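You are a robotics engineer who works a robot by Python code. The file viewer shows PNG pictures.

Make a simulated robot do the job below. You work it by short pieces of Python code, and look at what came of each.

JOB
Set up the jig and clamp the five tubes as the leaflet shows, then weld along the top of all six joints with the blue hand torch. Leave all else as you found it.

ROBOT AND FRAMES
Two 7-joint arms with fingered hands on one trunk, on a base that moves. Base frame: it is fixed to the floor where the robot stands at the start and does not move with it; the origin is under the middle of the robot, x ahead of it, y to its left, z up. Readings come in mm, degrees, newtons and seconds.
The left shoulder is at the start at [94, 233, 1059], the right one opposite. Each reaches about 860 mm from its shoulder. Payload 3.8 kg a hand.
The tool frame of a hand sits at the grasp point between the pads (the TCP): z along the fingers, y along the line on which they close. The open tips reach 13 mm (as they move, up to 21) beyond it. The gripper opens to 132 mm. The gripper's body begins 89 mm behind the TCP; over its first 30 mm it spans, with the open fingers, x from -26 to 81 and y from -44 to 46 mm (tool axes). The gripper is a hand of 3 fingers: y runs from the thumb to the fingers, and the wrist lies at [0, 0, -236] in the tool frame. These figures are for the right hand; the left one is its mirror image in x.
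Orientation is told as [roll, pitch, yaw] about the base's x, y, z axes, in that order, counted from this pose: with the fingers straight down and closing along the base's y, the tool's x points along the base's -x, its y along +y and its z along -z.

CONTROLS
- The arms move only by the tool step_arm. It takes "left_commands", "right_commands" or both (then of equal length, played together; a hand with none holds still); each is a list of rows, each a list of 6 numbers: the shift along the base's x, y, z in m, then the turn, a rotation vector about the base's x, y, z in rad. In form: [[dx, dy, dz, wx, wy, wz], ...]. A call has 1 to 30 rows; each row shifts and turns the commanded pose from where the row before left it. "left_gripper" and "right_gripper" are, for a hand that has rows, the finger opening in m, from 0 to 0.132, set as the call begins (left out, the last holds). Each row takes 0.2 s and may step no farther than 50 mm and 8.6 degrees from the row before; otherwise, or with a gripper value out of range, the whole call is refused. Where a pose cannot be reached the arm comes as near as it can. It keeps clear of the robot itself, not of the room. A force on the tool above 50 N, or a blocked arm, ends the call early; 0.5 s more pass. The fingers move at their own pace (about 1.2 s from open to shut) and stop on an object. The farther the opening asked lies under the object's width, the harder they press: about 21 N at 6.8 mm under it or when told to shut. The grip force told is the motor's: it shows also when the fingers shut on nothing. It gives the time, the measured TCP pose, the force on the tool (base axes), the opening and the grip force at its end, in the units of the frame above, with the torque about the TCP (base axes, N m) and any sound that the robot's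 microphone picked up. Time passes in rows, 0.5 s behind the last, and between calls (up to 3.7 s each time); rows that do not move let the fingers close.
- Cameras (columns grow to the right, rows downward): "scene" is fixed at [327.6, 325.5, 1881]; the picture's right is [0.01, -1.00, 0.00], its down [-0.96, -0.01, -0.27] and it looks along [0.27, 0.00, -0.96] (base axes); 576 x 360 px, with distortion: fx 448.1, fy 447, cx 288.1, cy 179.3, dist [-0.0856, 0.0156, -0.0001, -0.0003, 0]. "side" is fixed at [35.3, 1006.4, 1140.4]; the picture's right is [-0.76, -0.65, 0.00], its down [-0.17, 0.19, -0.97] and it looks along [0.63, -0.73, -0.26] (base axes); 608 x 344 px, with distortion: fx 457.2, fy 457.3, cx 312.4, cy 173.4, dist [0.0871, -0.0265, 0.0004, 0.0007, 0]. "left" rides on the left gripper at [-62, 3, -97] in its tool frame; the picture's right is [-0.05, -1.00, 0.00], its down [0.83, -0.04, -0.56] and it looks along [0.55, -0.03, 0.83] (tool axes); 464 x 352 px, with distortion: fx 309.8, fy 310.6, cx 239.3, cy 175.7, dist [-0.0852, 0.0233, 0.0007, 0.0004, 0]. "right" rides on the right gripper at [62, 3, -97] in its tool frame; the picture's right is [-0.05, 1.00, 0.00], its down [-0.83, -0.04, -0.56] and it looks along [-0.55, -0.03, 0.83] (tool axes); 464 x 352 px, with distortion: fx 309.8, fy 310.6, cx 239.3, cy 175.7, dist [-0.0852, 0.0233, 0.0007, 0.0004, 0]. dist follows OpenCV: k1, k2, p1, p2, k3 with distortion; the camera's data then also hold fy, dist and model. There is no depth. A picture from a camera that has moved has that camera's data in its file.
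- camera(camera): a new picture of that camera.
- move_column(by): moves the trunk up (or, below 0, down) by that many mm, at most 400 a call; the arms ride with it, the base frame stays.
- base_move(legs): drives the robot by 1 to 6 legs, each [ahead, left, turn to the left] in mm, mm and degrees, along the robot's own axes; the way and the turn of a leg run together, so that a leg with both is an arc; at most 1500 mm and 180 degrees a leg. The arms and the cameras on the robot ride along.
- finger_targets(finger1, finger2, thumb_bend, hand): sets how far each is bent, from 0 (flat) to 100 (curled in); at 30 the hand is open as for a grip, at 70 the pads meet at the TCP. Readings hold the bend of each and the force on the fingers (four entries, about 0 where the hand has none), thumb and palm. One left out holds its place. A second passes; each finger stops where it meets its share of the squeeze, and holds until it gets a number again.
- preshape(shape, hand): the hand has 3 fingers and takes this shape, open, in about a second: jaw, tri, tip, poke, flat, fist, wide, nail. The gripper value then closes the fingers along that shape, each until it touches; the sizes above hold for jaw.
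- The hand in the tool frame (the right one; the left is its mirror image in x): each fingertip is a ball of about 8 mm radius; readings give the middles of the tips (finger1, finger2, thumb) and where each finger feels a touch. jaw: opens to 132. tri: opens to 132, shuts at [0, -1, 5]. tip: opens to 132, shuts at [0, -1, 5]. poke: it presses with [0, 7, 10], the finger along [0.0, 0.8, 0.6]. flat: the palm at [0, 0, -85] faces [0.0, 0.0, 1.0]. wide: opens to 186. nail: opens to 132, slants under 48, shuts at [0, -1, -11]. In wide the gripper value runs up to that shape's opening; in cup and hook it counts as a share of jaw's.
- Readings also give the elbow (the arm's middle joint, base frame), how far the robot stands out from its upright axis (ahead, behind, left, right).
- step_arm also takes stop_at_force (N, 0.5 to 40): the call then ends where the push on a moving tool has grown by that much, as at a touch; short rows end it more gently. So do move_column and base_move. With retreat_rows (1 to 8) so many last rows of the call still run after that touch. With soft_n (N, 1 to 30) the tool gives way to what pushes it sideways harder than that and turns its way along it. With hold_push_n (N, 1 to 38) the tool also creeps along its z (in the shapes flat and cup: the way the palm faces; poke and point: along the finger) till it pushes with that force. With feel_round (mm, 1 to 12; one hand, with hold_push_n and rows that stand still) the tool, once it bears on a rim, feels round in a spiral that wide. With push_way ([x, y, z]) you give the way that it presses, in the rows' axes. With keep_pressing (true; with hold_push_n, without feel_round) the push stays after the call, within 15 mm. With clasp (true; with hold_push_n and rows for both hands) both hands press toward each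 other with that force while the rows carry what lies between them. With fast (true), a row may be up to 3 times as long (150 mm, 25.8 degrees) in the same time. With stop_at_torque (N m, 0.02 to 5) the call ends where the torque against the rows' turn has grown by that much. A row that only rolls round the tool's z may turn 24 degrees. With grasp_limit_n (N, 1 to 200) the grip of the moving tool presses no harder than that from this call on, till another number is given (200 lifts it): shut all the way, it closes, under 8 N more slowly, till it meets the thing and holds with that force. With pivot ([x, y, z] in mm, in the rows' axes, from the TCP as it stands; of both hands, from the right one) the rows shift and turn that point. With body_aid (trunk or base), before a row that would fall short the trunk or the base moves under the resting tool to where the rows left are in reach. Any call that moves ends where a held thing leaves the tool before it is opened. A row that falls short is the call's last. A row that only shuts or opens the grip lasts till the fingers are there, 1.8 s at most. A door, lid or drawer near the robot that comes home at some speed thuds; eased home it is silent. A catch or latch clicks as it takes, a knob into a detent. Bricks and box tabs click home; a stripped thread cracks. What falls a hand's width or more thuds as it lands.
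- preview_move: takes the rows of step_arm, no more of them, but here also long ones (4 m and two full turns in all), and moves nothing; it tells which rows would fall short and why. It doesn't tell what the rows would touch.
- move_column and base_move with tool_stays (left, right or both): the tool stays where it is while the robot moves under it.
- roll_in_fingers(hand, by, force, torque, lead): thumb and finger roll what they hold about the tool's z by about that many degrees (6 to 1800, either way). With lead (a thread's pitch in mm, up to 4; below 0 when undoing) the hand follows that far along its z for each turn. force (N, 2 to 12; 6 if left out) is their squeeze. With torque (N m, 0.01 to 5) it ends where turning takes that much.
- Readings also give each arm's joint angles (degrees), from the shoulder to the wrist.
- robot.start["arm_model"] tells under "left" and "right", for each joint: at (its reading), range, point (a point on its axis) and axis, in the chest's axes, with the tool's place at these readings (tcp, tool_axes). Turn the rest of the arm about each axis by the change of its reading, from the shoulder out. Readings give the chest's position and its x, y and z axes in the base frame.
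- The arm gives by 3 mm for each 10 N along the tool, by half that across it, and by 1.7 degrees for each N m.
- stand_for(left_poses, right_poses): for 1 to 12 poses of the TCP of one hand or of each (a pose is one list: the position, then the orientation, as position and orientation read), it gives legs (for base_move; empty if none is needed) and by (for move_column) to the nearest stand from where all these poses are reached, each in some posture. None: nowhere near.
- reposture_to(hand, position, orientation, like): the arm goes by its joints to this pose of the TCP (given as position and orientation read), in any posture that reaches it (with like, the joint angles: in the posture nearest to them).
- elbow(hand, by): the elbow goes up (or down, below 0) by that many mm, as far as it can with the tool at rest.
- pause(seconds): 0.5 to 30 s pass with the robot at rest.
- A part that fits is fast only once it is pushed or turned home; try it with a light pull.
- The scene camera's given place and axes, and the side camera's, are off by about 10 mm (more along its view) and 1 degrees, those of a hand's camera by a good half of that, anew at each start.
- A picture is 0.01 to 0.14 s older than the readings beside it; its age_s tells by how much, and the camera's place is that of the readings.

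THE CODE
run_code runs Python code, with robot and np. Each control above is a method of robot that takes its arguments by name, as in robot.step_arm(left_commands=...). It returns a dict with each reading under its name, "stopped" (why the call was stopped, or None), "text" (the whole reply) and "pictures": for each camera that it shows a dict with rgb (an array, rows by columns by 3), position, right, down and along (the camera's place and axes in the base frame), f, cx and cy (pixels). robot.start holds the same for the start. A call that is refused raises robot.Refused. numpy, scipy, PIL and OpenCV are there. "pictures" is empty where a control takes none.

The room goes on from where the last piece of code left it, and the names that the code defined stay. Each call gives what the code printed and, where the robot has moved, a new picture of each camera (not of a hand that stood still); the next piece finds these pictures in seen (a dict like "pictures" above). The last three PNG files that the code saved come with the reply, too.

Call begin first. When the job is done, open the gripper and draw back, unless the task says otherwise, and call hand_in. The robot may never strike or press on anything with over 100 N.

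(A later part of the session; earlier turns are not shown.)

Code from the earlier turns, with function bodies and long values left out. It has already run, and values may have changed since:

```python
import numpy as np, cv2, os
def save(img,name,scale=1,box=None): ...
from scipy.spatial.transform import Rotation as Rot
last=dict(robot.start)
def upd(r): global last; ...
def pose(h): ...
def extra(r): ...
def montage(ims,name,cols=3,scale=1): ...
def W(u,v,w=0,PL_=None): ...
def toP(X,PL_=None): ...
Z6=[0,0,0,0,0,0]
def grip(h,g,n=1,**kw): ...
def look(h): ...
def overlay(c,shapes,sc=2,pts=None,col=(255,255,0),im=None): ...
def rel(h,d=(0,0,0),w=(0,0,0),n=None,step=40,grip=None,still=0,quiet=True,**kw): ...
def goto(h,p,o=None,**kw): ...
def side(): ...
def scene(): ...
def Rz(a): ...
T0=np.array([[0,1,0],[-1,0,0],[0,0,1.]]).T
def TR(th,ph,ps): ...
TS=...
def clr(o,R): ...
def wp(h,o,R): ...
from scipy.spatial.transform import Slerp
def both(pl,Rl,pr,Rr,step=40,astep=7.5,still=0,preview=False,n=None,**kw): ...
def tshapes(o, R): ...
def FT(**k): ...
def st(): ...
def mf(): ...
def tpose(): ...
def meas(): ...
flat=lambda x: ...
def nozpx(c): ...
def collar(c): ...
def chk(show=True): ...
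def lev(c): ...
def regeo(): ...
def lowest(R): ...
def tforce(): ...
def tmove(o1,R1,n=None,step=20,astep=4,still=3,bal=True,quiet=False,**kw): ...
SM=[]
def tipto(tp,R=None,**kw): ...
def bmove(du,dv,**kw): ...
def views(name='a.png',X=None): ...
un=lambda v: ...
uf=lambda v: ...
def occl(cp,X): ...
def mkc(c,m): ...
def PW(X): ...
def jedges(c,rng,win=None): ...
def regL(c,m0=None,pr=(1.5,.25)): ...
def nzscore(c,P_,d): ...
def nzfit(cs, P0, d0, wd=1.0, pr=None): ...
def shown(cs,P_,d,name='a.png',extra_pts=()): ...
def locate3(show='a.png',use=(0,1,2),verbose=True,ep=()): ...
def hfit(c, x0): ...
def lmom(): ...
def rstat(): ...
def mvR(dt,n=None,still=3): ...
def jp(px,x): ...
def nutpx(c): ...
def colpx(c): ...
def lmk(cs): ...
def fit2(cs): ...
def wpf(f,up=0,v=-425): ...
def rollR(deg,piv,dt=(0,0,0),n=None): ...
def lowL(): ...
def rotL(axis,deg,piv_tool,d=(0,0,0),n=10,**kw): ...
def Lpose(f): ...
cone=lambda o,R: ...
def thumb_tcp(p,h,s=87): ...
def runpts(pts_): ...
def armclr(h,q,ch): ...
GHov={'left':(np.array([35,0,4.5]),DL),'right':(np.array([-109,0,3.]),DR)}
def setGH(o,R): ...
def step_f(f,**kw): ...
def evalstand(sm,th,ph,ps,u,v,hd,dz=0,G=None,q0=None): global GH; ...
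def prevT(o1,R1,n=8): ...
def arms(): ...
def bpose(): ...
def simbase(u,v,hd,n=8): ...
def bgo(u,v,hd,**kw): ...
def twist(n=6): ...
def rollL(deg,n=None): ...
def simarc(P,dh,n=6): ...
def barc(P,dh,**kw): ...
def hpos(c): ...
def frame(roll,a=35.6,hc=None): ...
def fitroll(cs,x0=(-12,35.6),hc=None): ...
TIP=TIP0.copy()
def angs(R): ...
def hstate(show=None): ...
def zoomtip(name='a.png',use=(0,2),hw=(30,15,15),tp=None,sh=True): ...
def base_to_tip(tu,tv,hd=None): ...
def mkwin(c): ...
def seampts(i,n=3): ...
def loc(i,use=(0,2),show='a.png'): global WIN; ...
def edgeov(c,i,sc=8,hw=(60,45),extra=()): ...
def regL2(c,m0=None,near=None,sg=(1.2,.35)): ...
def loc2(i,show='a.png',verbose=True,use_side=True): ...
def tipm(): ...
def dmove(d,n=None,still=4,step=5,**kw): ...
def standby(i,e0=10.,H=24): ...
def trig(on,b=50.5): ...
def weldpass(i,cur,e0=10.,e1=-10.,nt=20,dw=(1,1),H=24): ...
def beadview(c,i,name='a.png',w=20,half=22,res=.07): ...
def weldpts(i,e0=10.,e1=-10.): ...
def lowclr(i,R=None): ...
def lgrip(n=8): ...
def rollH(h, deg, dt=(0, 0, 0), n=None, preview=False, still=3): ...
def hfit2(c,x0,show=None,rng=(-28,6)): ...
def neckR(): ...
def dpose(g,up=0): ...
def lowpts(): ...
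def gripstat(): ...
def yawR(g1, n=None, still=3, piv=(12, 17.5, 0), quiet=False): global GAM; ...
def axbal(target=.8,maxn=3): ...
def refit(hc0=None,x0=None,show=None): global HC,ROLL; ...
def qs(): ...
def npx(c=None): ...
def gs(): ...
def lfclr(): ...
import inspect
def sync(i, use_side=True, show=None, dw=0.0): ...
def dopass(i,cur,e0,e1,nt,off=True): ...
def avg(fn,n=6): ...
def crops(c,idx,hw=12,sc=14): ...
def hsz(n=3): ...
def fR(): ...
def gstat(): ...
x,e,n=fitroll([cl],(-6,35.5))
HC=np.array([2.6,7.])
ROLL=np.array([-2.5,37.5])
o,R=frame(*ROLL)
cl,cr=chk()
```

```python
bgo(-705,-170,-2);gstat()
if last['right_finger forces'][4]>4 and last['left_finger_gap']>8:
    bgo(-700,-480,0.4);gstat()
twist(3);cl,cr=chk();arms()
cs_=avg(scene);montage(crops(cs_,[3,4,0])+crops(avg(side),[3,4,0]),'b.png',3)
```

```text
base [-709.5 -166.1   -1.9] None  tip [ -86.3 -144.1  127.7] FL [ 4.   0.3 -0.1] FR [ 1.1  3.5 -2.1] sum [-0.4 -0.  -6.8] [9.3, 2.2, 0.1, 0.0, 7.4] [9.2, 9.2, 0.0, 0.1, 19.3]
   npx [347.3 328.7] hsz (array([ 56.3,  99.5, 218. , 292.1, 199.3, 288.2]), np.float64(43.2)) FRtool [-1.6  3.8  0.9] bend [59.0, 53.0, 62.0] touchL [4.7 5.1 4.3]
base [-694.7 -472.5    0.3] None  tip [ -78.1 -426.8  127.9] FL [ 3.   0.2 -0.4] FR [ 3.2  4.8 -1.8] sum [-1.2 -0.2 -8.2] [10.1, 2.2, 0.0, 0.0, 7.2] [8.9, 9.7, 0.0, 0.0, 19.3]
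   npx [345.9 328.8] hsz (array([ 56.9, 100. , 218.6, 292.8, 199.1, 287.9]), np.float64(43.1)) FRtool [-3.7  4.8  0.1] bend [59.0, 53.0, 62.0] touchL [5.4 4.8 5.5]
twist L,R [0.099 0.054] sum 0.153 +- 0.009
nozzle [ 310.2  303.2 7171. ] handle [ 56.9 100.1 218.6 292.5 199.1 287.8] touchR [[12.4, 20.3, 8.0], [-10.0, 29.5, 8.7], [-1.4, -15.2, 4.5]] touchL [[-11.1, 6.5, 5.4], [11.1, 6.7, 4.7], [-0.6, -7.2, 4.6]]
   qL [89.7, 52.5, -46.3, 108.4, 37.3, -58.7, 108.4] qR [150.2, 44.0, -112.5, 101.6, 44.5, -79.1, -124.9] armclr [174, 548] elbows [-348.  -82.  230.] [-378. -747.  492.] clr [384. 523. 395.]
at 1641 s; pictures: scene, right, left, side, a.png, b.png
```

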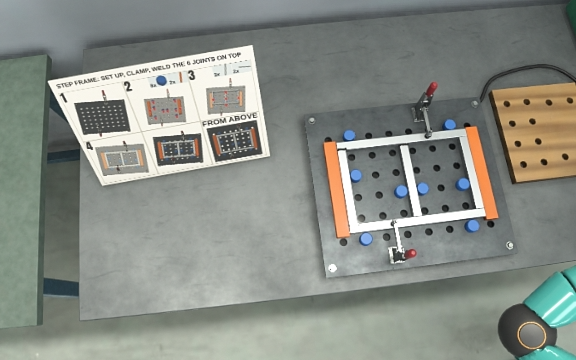

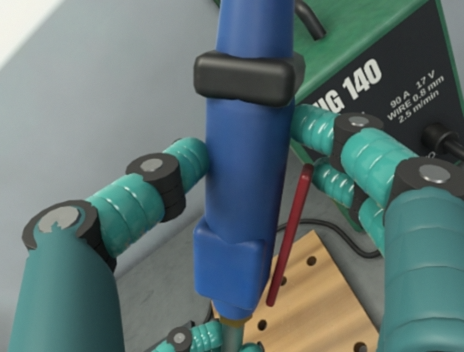

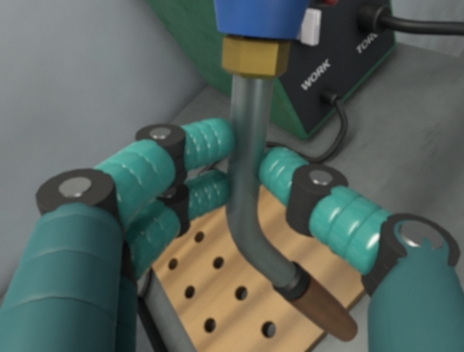

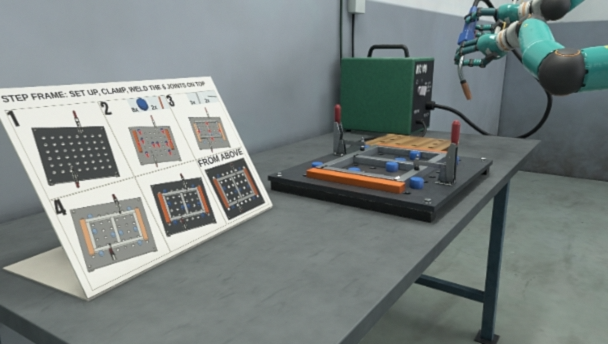

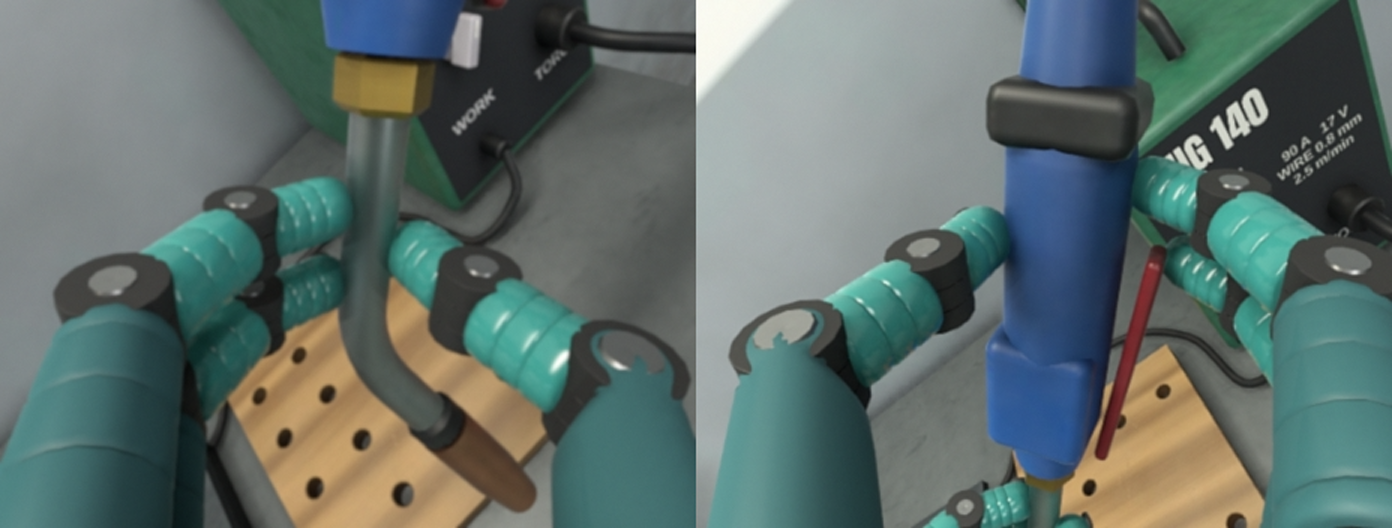

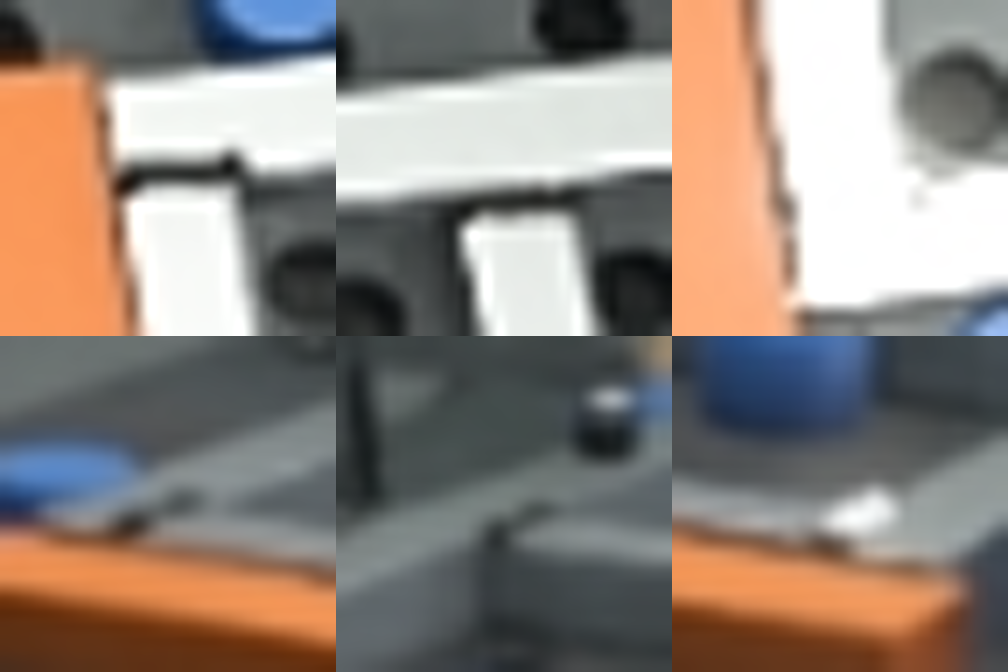

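```python
axbal()
x,e,n=fitroll([look('left')],(-2,37));print(x,e,n,hfit2(look('right'),HC,rng=(-28,12)))
HC=np.array([2.2,8.]);x,e,n=fitroll([look('left')],(-2,37));ROLL=x;o,R=frame(*x);setGH(o,R);print(x,e,angs(R),o,bpose())
Rf=Rz(10)@T0;sd=Slerp([0,1],Rot.from_matrix([R,Rf]));os_=o.copy()
def dpose(g,up=0):
    Rg=sd(g).as_matrix();og=os_+(np.array([-135,-445,0])-os_)*min(1,g*1.3);og[2]=-37.3+22+up+75*max(0,1-g*3)-lowest(Rg);return og,Rg
for g in np.linspace(0,1,6): og,Rg=dpose(g);print(round(g,1),og.round(0),(og+Rg@TIP).round(0),clr(og,Rg))
prevT(*dpose(.5),n=15);prevT(*dpose(1),n=25)
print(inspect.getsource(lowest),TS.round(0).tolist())
```

```text
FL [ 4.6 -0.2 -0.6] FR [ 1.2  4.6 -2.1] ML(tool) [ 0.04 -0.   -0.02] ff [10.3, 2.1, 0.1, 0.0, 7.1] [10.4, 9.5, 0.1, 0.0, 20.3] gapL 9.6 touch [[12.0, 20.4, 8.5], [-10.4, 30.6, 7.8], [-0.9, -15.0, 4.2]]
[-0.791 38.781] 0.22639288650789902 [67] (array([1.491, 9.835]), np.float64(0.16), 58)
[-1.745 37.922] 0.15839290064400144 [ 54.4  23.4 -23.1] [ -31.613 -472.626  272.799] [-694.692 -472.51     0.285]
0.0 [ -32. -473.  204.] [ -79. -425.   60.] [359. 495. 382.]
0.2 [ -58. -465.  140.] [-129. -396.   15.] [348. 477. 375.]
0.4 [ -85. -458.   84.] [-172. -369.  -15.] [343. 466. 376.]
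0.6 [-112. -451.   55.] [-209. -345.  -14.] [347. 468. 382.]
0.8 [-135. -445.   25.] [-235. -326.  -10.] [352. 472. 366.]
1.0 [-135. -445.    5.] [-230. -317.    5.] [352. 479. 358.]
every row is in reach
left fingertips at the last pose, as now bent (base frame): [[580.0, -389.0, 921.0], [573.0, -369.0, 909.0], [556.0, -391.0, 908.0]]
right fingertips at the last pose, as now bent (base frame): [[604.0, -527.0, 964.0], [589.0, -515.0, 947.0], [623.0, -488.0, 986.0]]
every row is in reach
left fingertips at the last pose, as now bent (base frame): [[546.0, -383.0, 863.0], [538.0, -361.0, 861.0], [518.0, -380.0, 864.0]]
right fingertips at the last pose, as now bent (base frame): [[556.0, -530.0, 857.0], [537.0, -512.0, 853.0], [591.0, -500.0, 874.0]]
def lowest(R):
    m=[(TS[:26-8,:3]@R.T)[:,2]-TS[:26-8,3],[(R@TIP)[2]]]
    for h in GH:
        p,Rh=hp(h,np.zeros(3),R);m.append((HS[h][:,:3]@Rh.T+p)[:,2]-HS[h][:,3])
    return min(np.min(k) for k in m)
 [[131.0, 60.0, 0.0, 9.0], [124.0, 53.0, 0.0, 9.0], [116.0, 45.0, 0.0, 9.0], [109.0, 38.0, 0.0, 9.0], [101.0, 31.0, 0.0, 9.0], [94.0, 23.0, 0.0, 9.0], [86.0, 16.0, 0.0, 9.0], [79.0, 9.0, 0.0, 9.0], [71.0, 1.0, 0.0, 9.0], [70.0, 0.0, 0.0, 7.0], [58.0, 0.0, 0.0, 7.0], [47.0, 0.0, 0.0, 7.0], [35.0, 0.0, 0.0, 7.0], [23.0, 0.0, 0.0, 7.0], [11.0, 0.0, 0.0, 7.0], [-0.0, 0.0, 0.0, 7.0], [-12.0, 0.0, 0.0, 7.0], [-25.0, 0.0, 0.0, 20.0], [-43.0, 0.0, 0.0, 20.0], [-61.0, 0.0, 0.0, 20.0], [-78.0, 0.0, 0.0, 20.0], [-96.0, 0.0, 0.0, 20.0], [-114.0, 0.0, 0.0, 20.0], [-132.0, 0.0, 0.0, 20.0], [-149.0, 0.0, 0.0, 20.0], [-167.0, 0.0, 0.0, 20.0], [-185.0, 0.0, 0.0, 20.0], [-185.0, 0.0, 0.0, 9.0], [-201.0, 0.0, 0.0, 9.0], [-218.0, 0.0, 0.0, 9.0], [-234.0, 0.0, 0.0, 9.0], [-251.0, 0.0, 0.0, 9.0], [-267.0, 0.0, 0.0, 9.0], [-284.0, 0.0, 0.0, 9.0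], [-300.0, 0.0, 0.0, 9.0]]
at 1644 s; pictures: scene, side
```

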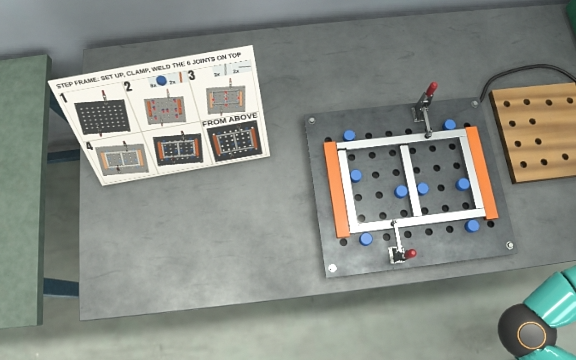

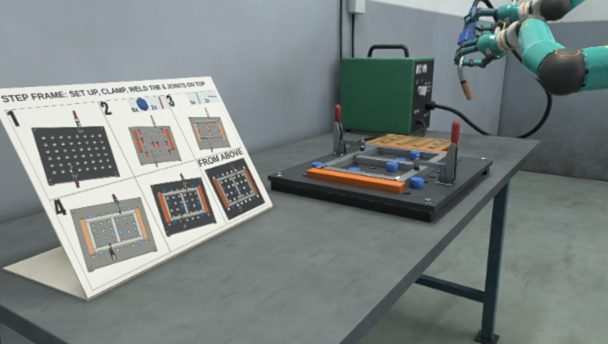

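```python
for g in (.1,.25,.4):
    r=tmove(*dpose(g),step=8,astep=2);gstat()
    if r['stopped'] or last['right_finger forces'][4]<3 or last['left_finger_gap']<8.5: break
arms();cl,cr=chk();print(lowpts())
```

```text
o [ -44.7 -467.7  173.1] tip [-104.1 -409.2   37.1] rel [ 1.  -0.5 -1.4] FL [ 4.5 -0.1 -0.8] FR [ 1.1  4.8 -2.8] sum [-0.6 -0.2 -8.2] None  [10.3, 2.2, 0.1, 0.0, 7.0] [10.2, 9.5, 0.0, 0.1, 20.2]
   npx [346.7 331.2] hsz (array([ 55.7,  98.9, 218.9, 293.5, 199. , 277.6]), np.float64(43.1)) FRtool [-1.9  5.3  1.1] bend [59.0, 53.0, 62.0] touchL [4.9 4.7 3.5]
o [ -64.5 -464.5  123.2] tip [-139.1 -390.4    3.2] rel [ 1.7 -0.3 -1.4] FL [ 4.6  0.4 -0.3] FR [-0.2  4.3 -4.2] sum [-0.9 -0.7 -7.7] None  [10.0, 2.3, 0.1, 0.0, 6.7] [9.7, 9.8, 0.0, 0.0, 20.2]
   npx [346.7 332.9] hsz (array([ 55.2,  98.3, 219.1, 293.8, 198.7, 277.3]), np.float64(43.1)) FRtool [-0.6  5.3  2.7] bend [59.0, 53.0, 62.0] touchL [4.8 5.3 4.1]
o [ -85.4 -457.5   85.2] tip [-172.8 -368.6  -14.4] rel [ 2.3 -0.2 -3.3] FL [ 3.4  0.2 -0.5] FR [ 0.5  3.7 -5.3] sum [-0.6 -0.3 -8. ] None  [9.3, 2.2, 0.0, 0.0, 6.5] [10.0, 9.5, 0.0, 0.0, 20.1]
   npx [348.8 332.8] hsz (array([ 55. ,  98. , 218.8, 292.9, 199. , 277.6]), np.float64(43.0)) FRtool [-1.4  5.   3.9] bend [59.0, 53.0, 62.0] touchL [4.5 4.4 4.3]
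   qL [84.6, 54.7, -55.8, 109.0, 55.0, -63.0, 96.1] qR [133.4, 41.0, -108.7, 104.4, 54.2, -78.6, -109.5] armclr [167, 508] elbows [-360.  -68.  208.] [-329. -748.  408.] clr [343. 466. 376.]
nozzle [ 329.4  315.3 1846. ] handle [ 55.   98.1 218.8 292.9 199.  277.6] touchR [[11.6, 20.0, 7.9], [-11.1, 30.1, 8.2], [-1.3, -15.3, 4.9]] touchL [[-12.0, 6.3, 4.5], [11.2, 6.8, 4.4], [0.2, -6.9, 4.3]]
([[108, 94, 92], [158, 139, 180]], 24)
at 1651 s; pictures: scene, right, left, side, a.png
```

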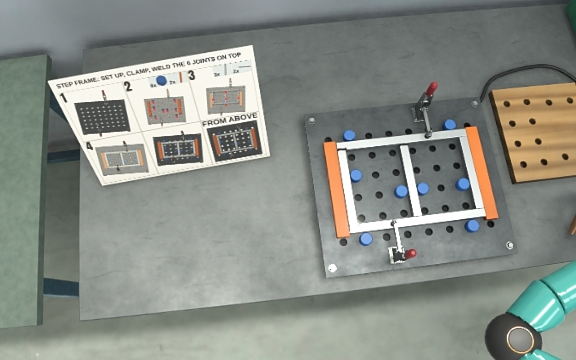

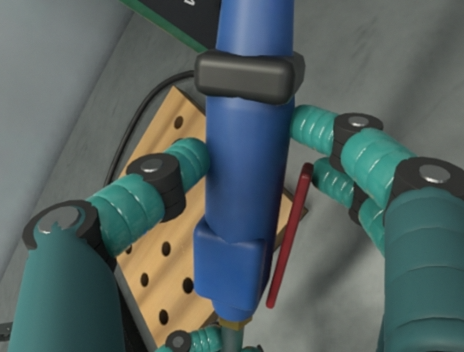

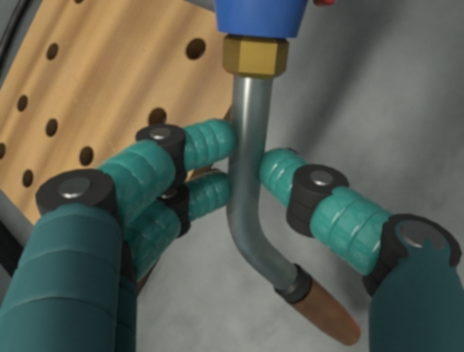

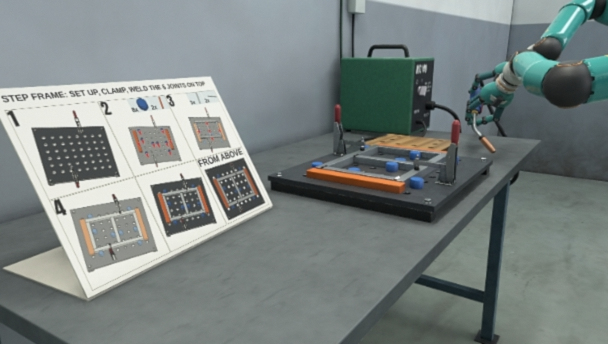

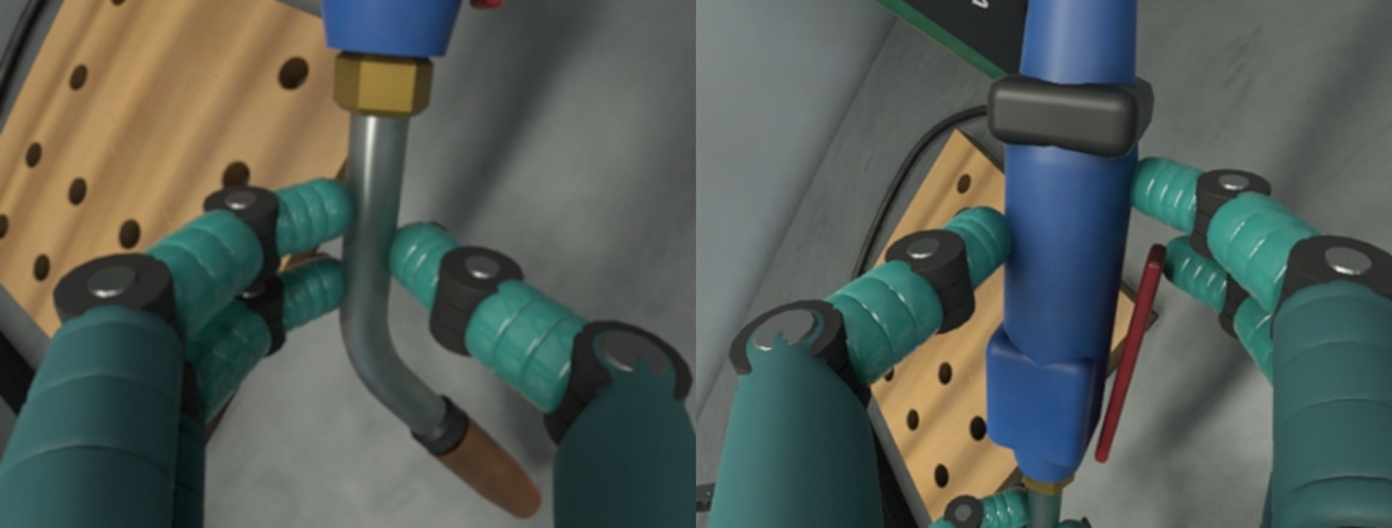

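```python
for g in (.6,.8,1.):
    r=tmove(*dpose(g,-4),step=8,astep=2);gstat();print(lowpts())
    if r['stopped'] or last['right_finger forces'][4]<3 or last['left_finger_gap']<8.5: break
arms();cl,cr=chk()
```

```text
o [-112.7 -450.7   50.5] tip [-209.7 -344.5  -18.4] rel [ 1.4 -0.7 -2.4] FL [ 3.3  0.2 -1.1] FR [-0.8  2.7 -5.7] sum [-0.5 -0.3 -7.8] None  [8.5, 2.0, 0.1, 0.0, 6.7] [10.0, 9.2, 0.0, 0.0, 19.8]
   npx [349.5 332.5] hsz (array([ 54.1,  96.8, 219.2, 292.7, 198.3, 287.8]), np.float64(42.7)) FRtool [-0.1  4.3  4.7] bend [59.0, 53.0, 62.0] touchL [5.4 5.3 3.9]
([[76, 65, 64], [107, 93, 129]], 17)
o [-135.5 -445.    20.4] tip [-235.6 -326.   -15.2] rel [ 2.6 -0.2 -2.8] FL [ 2.9  0.4 -1.5] FR [-1.8  1.4 -5.2] sum [-0.7 -0.3 -7. ] None  [7.7, 2.2, 0.0, 0.0, 7.3] [9.6, 9.3, 0.0, 0.0, 19.6]
   npx [349.5 332.1] hsz (array([ 53.3,  96.1, 218. , 291.2, 206. , 287.8]), np.float64(42.8)) FRtool [1.  3.1 4.7] bend [59.0, 53.0, 62.0] touchL [4.9 5.2 3.7]
([[49, 42, 43], [60, 50, 79]], 17)
o [-135.  -445.8    2.1] tip [-229.9 -317.6    2.8] rel [ 2.1 -1.2 -1.5] FL [-1.   0.1 -2.7] FR [-0.2 -0.3 -3.9] sum [ 0.5 -1.1 -6.6] None  [7.2, 2.0, 0.1, 0.0, 8.4] [9.7, 9.1, 0.0, 0.0, 19.2]
   npx [349.1 329. ] hsz (array([ 54.6,  98. , 215.1, 288.9, 205.1, 287.5]), np.float64(43.4)) FRtool [-0.2  0.9  3.8] bend [59.0, 53.0, 62.0] touchL [5.3 5.6 4.8]
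([[33, 29, 32], [25, 22, 41]], 19)
   qL [96.2, 41.6, -64.6, 81.1, 85.8, -88.9, 69.8] qR [118.2, 46.0, -99.6, 94.5, 82.6, -65.2, -118.2] armclr [203, 504] elbows [-321. -146.  227.] [-316. -793.  336.] clr [352. 480. 359.]
nozzle [ 329.2  311.6 1847. ] handle [ 54.6  98.1 215.1 288.9 205.1 287.4] touchR [[12.1, 19.0, 7.8], [-10.3, 29.8, 8.6], [-1.2, -15.8, 5.9]] touchL [[-11.6, 7.2, 5.3], [11.2, 6.2, 5.6], [-0.5, -6.5, 4.8]]
at 1658 s; pictures: scene, right, left, side, a.png
```

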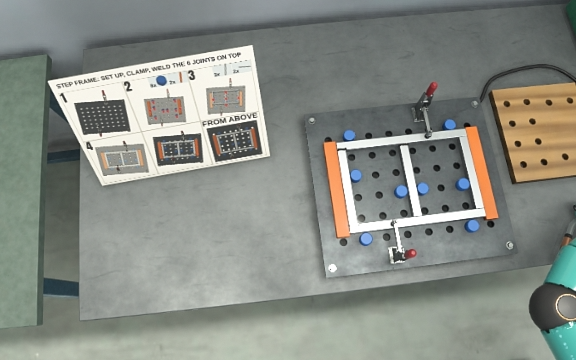

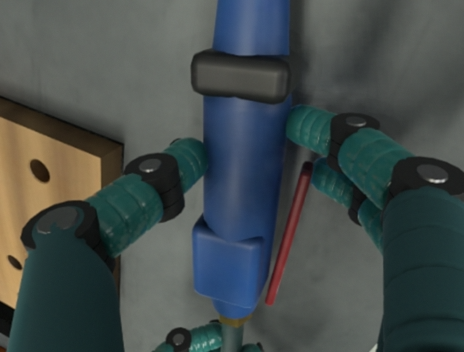

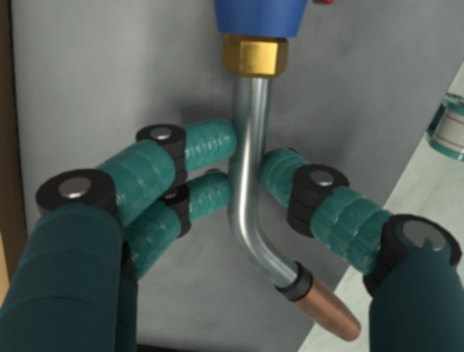

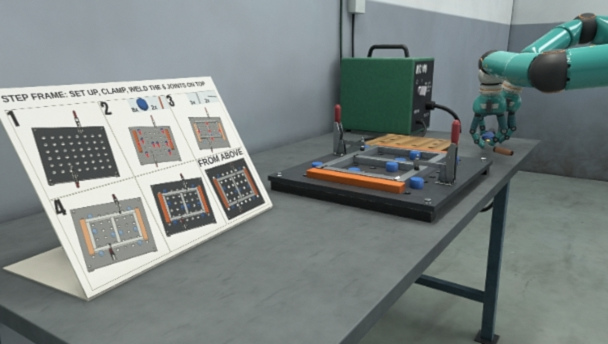

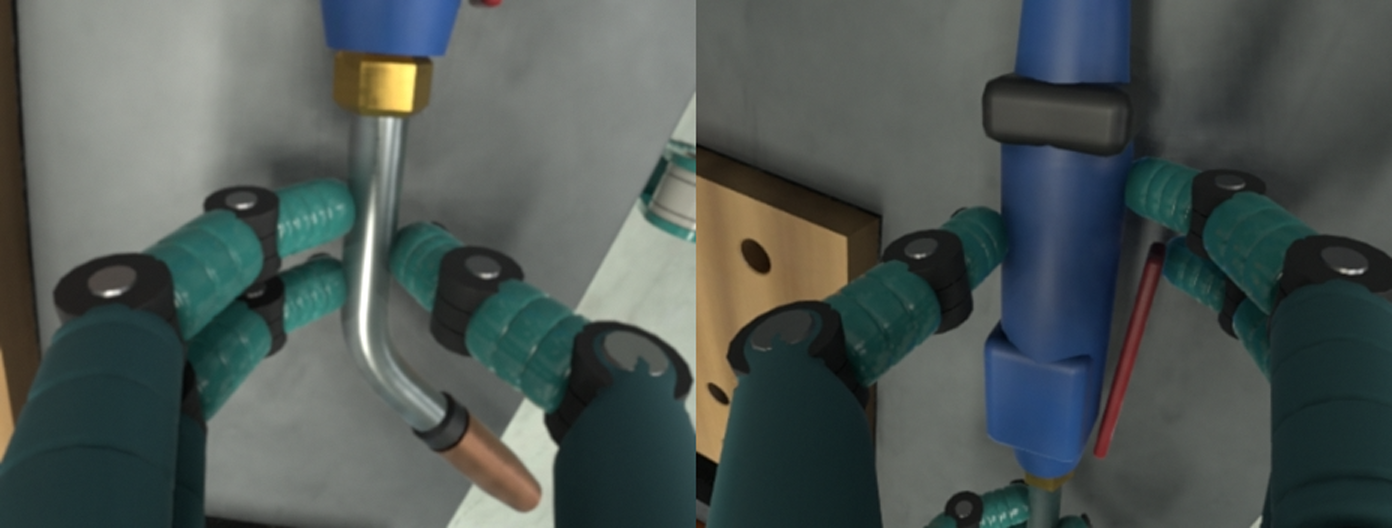

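```python
dmove([10,0,-12],step=3);print(sum(mf()).round(1),lowpts())
for k in range(8):
    dmove([0,0,-1.8],n=1,still=4);f=sum(mf());print(f.round(1),mf(),lowpts())
    if f[2]>-2.5: break
rstat();cl,cr=chk();print(tpose()[0],angs(tpose()[1]))
```

```text
[-0.1 -0.4 -6.3] ([[21, 18, 20], [13, 9, 29]], 7)
[-0.  -0.6 -6.4] (array([ 0.06, -0.11, -3.15]), array([-0.11, -0.52, -3.29])) ([[20, 16, 19], [12, 9, 28]], 6)
[-0.2 -1.5 -4.4] (array([ 0.51, -0.29, -3.38]), array([-0.7 , -1.23, -1.04])) ([[16, 14, 17], [15, 7, 26]], 4)
[ 0.8 -0.4 -0.8] (array([ 0.47,  0.  , -3.69]), array([ 0.32, -0.43,  2.9 ])) ([[15, 12, 14], [16, 8, 28]], 4)
FL [-0.2 -0.5 -3.7] FR [-0.5 -0.2  2.9] ML(tool) [ 0.05 -0.05 -0.03] ff [8.4, 0.0, 0.0, 0.1, 8.6] [9.2, 9.3, 0.0, 0.0, 18.7] gapL 9.5 touch [[12.0, 14.4, 8.3], None, [-1.2, -16.8, 8.2]]
nozzle [ 332.9  309.8 1909. ] handle [ 51.3  94.9 207.1 278.5 191.9 287.3] touchR [[12.0, 14.4, 8.3], None, [-1.2, -16.8, 8.2]] touchL [[-11.6, 7.1, 5.4], [11.2, 6.6, 5.0], [0.0, -6.0, 4.5]]
[-124.639 -445.386  -13.366] [ 59.2  90.2 -49.2]
at 1664 s; pictures: scene, right, left, side, a.png
```

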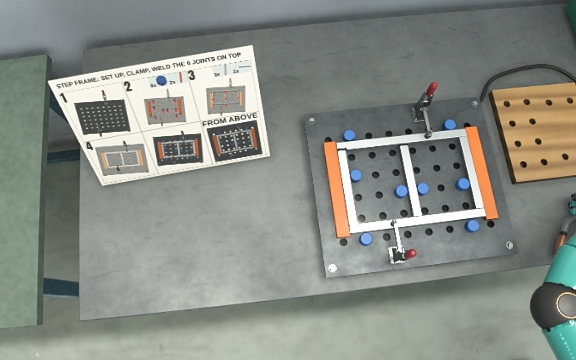

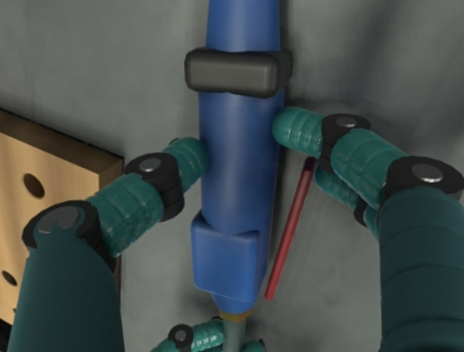

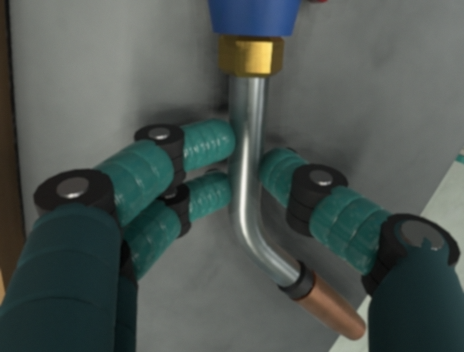

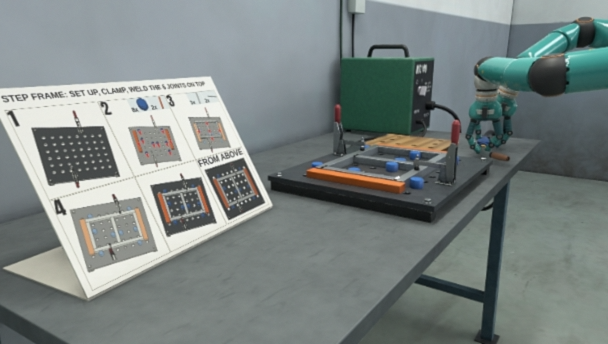

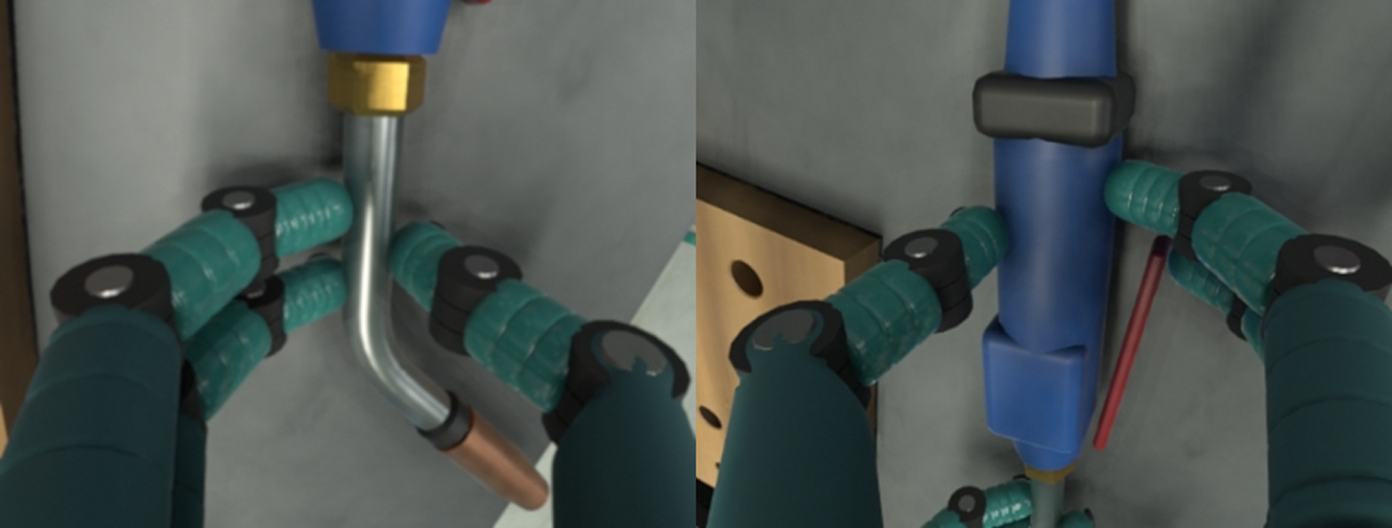

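```python
r=upd(robot.step_arm(left_commands=[[0,0,-.0015,0,0,0]]*2+[Z6]*3));print(mf(),lowpts())
r=upd(robot.step_arm(right_commands=[[0,0,.002,0,0,0]]*2+[[0,0,.004,0,0,0]]*3+[Z6]*4,right_gripper=.1));print(r['stopped'],extra(r),mf())
r=upd(robot.step_arm(left_commands=[[0,0,.001,0,0,0]]*3+[Z6]*2,left_gripper=.028));print(r['stopped'],extra(r));st()
o=np.array([-125,-445,-17.76]);R=Rz(10)@T0
GH=dict(GHov);both(*wp('left',o+[0,0,65],R),*wp('right',o+[0,0,65],R),step=15,still=2,left_gripper=.06)
cl=look('left');cr=look('right');o,R,yw=fit2([cl,cr]);print(o,yw)
sh=tshapes(o,R);save(np.hstack([overlay(cl,sh,2),overlay(cr,sh,2)]),'a.png',1)
```

```text
(array([ 0.37,  0.65, -2.4 ]), array([0.33, 0.35, 2.62])) ([[11, 8, 11], [16, 8, 27]], 2)
None  (array([ 1.01, -0.83, -2.43]), array([-0.07,  0.42, -0.14]))
None 
t 1668.2 bend [40.0, 39.0, 39.0] ff [0.0, 0.0, 0.0, 0.1, 0.0, 0.0] tips [[12.4, 58.3, 6.0], [-12.4, 59.5, 6.1], [0.0, -58.5, 3.6]] 
   FR [0.1, -0.2, 0.0] [0.01, 0.02, 0.0] FL [0.1, 0.1, 0.3] [0.03, 0.0, -0.02] gapL 27.0 0.0 [0.1, 0.0, 0.0, 0.1, 0.0, 0.0]
err [1.8 1.7] None 
[-122.949 -442.37   -17.76 ] 10.881455550738375
at 1670 s; pictures: scene, right, left, side, a.png
```

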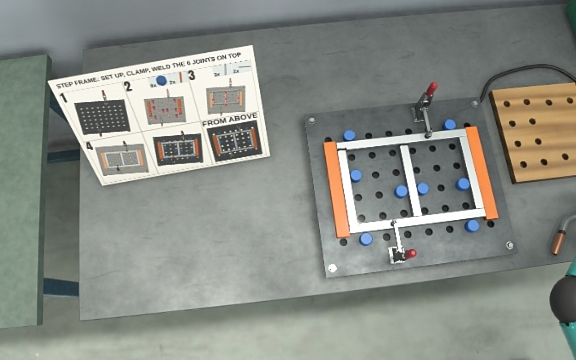

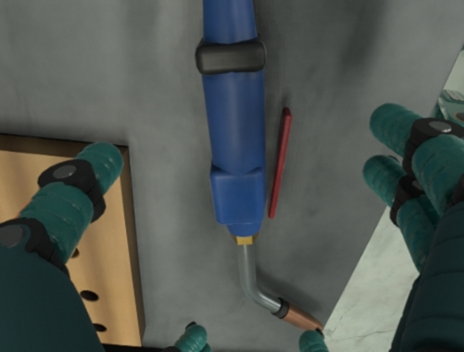

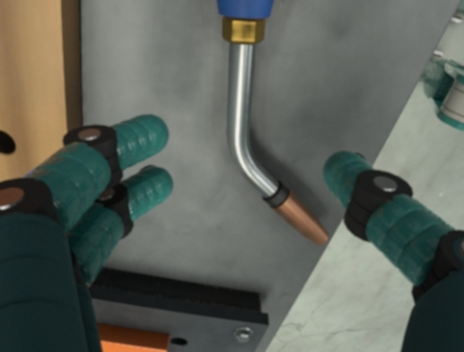

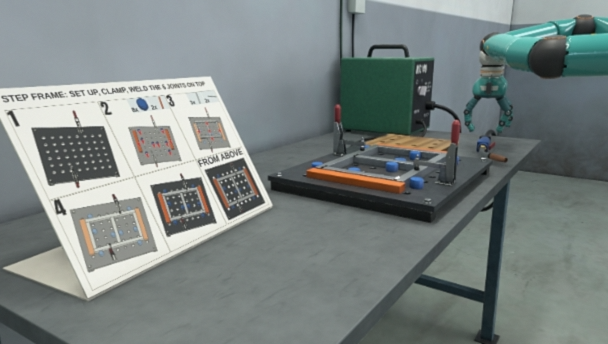

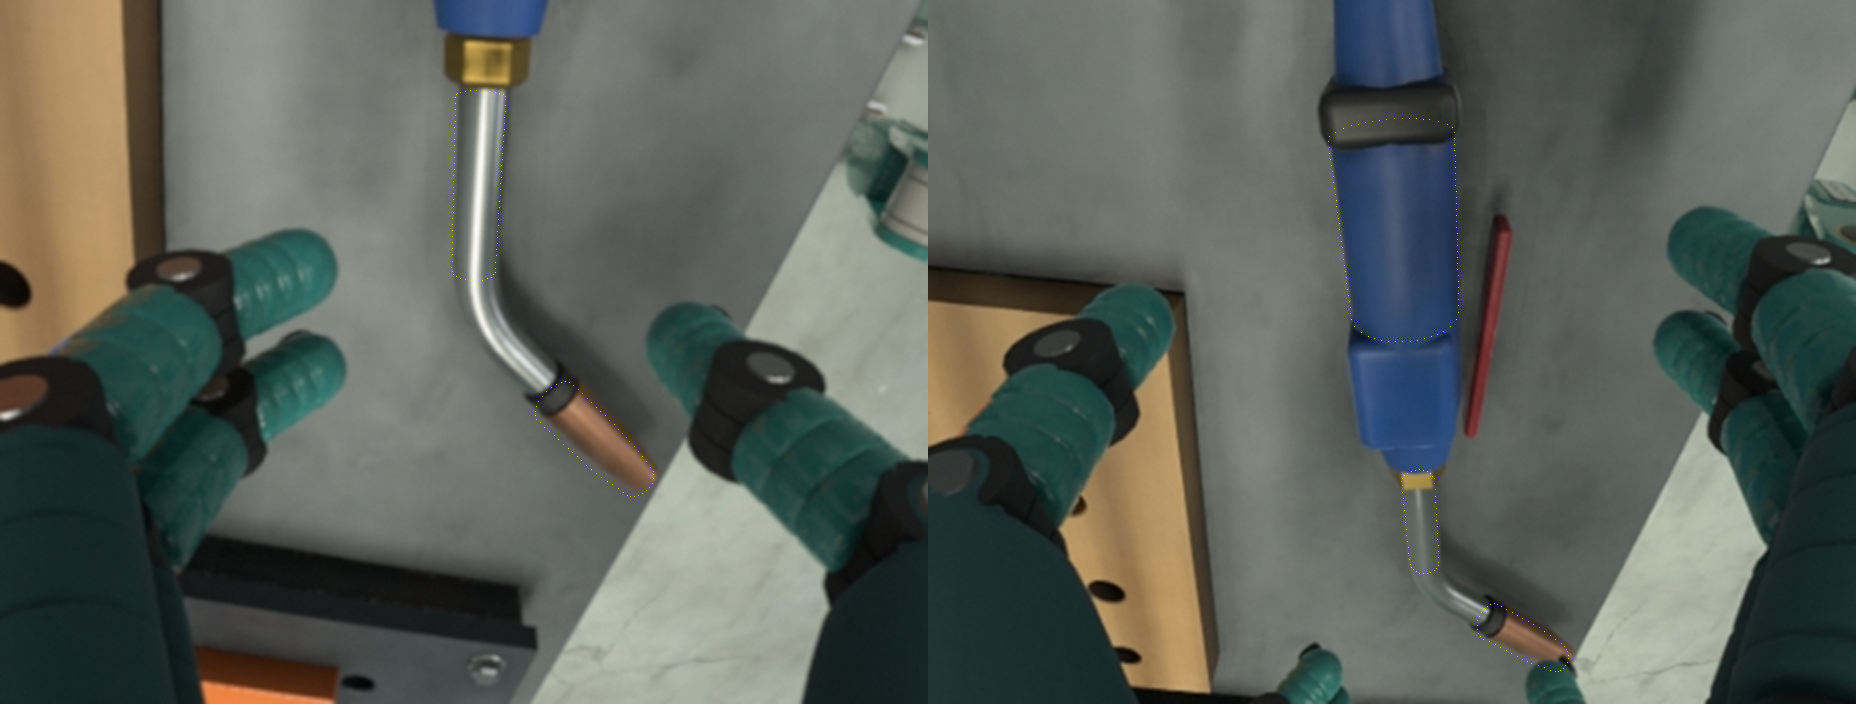

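```python
O6,R6=o.copy(),R.copy();B6=bpose().copy();qL6,qR6=list(last['left_joint angles']),list(last['right_joint angles'])
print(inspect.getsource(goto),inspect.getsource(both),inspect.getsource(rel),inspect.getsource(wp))
r=both(*wp('left',O6+[0,0,270],R6),*wp('right',O6+[0,0,270],R6),step=25,still=2)
arms();print(toP(pose('left')[0]),toP(pose('right')[0]),last['left_orientation'])
```

```text
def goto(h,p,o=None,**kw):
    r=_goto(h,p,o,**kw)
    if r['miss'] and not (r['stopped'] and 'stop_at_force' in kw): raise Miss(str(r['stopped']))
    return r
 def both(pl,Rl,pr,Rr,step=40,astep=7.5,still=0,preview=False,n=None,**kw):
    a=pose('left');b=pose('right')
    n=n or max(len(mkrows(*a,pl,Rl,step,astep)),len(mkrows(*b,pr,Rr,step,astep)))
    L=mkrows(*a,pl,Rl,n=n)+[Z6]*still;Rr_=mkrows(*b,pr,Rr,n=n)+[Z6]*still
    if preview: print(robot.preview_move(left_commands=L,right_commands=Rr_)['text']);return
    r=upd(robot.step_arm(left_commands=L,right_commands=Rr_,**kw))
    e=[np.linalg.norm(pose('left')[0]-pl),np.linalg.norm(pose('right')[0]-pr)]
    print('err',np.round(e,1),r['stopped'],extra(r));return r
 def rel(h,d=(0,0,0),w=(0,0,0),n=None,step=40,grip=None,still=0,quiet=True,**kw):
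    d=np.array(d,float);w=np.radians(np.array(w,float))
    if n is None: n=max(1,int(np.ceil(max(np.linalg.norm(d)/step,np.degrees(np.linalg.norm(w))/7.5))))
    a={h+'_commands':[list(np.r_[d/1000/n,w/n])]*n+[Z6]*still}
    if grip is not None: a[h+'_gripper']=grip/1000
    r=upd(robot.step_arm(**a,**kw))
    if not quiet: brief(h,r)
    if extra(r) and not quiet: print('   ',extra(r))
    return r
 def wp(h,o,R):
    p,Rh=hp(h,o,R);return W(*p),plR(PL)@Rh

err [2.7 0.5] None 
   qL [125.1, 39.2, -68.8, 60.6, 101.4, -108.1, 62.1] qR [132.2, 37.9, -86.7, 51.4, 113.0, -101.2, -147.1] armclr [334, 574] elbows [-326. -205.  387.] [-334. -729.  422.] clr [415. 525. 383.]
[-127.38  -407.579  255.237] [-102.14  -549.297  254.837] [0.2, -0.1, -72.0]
at 1672 s; pictures: scene, right, left, side
```

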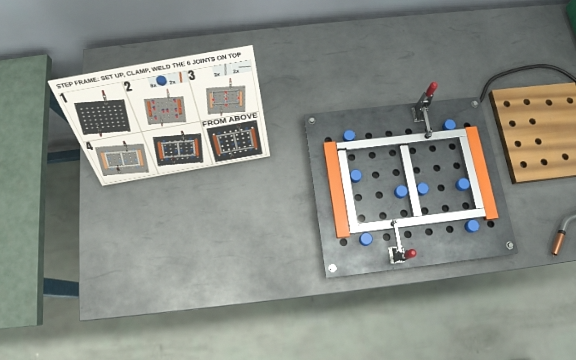

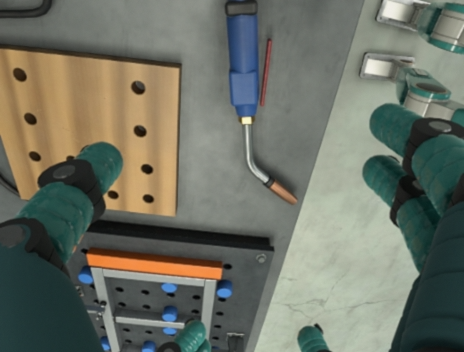

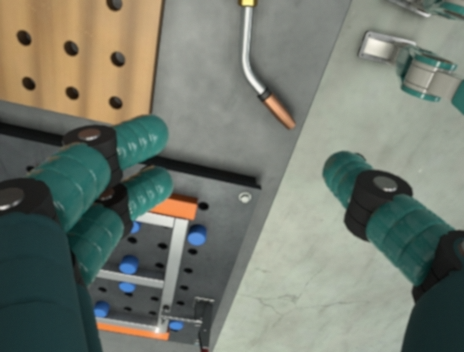

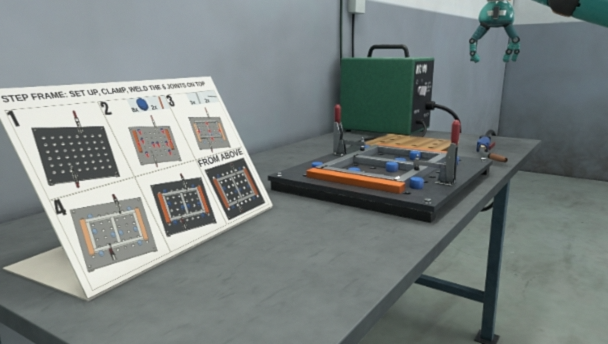

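```python
r=upd(robot.base_move(legs=[[40,470,0]]));print(r['stopped'],extra(r),bpose())
pl,Rl=pose('left');print(toP(pl));RV=Rl.copy()
def viewat(P,dist=175,Rh=None,off=(0,0)):
    Rh=RV if Rh is None else Rh;ax=np.array([.55,-.03,.83]);dn=np.array([.83,-.04,-.56])
    dirv=ax+off[1]*dn;dirv/=np.linalg.norm(dirv)
    p=W(*P)-Rh@(np.array([-62,3,-97.])+dirv*dist);return p,Rh
p,Rh=viewat([*SM[3],20],165,off=(0,-.3));print(toP(p))
p,Rh=viewat([*SM[0],20],165,off=(0,-.3));print(toP(p))
grip('left',110,n=2)
goto('left',W(*(toP(p)+[0,0,120])),Rh)
c=look('left');save(c['rgb'],'a.png',2)
```

```text
None  [-661.307   -8.069    0.685]
[-92.546  64.441 256.037]
[ 86.136 163.984  80.922]
[-92.714 163.134  80.922]
left p [507.2, 195.9, 1058.5] o [0.2, -0.2, -72.0] F [0.2, 0.4, -0.3] M [0.01, -0.02, 0.0] gap 109.9 gf 0.1 stop None t 1679.9
at 1680 s; pictures: scene, right, left, side, a.png
```

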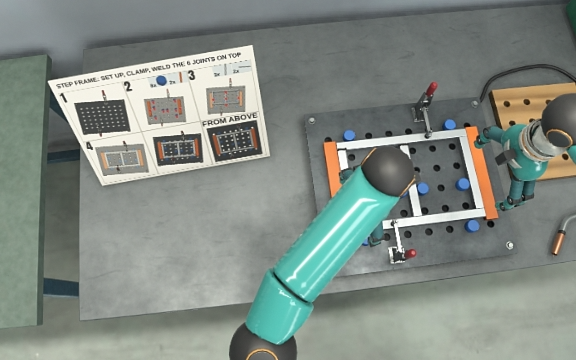

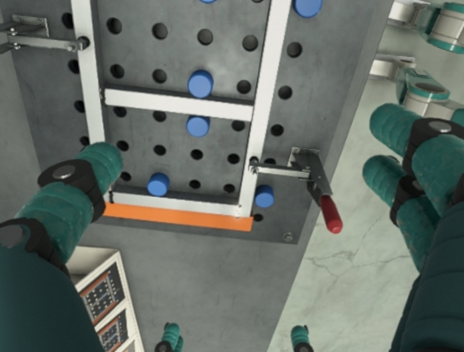

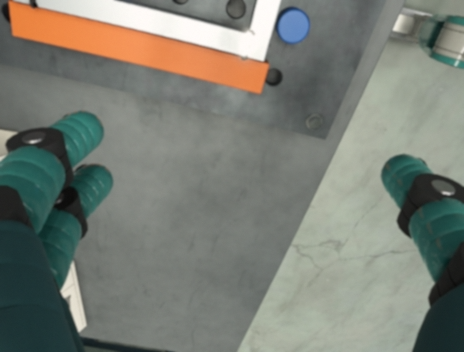

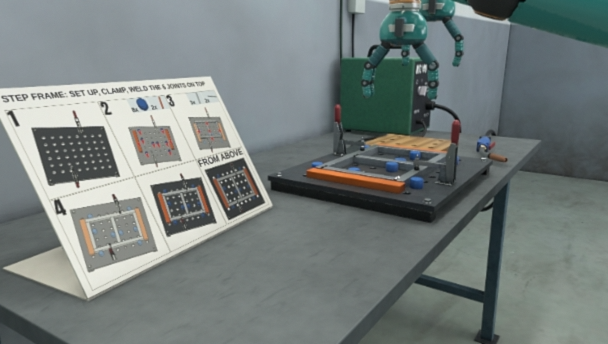

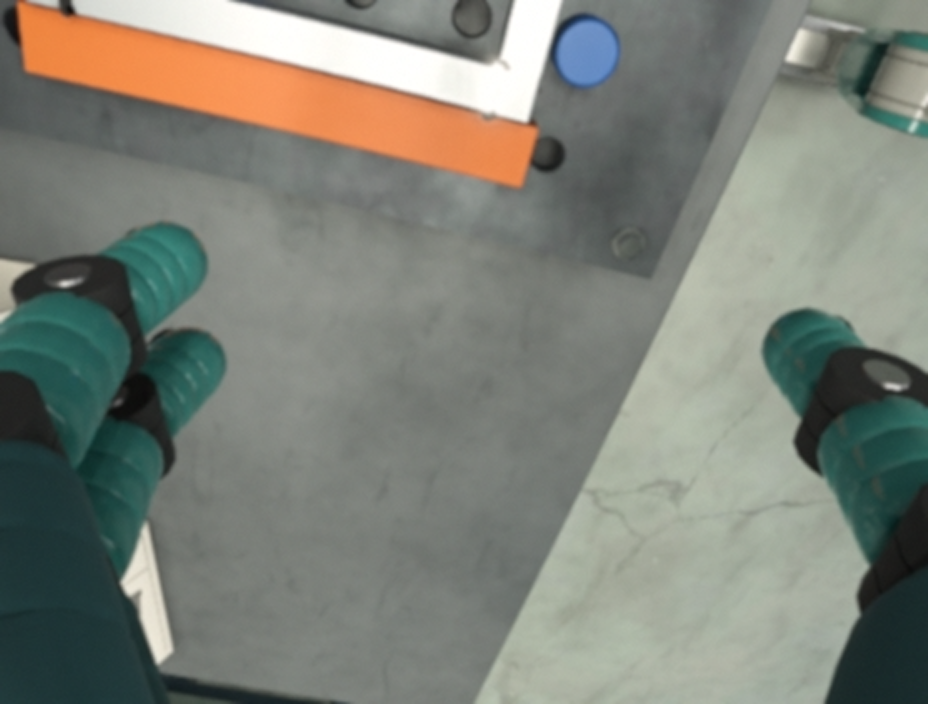

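```python
ims=[]
for i in (0,3):
    p,Rh=viewat([*SM[i],20],150,off=(0,-.3));goto('left',p,Rh,step=25,still=2)
    c=avg(lambda:look('left'),4);c=regL2(c,near=np.array(SM[i]))[0];ims.append(beadview(c,i,None))
    if i==0: save(c['rgb'],'b.png',2)
montage(ims,'a.png',2)
```

```text
left p [508.3, 201.7, 925.7] o [0.2, -0.1, -72.0] F [-1.0, -0.8, 0.3] M [0.01, 0.03, -0.03] gap 109.9 gf 0.0 stop None t 1681.6
left p [629.6, 218.0, 921.9] o [0.2, -0.2, -72.0] F [0.5, -0.1, 0.4] M [-0.01, 0.01, 0.01] gap 109.9 gf 0.1 stop None t 1683.4
!! MISS 54.5 0.1 [113.2, 24.0, -77.5, 12.2, 93.9, -91.9, 22.5] left hand out of reach, approached as far as the arm can: row 6 (row 6: the arm is stretched; short by 10.0 mm and 0.0 degrees)
Traceback (most recent call last):
  File "code308", line 3, in <module>
    p,Rh=viewat([*SM[i],20],150,off=(0,-.3));goto('left',p,Rh,step=25,still=2)
                                             ~~~~^^^^^^^^^^^^^^^^^^^^^^^^^^^^^
  File "code38", line 6, in goto
    if r['miss'] and not (r['stopped'] and 'stop_at_force' in kw): raise Miss(str(r['stopped']))
                                                                   ^^^^^^^^^^^^^^^^^^^^^^^^^^^^^
Miss: None
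at 1683 s; pictures: scene, left, side, b.png
```

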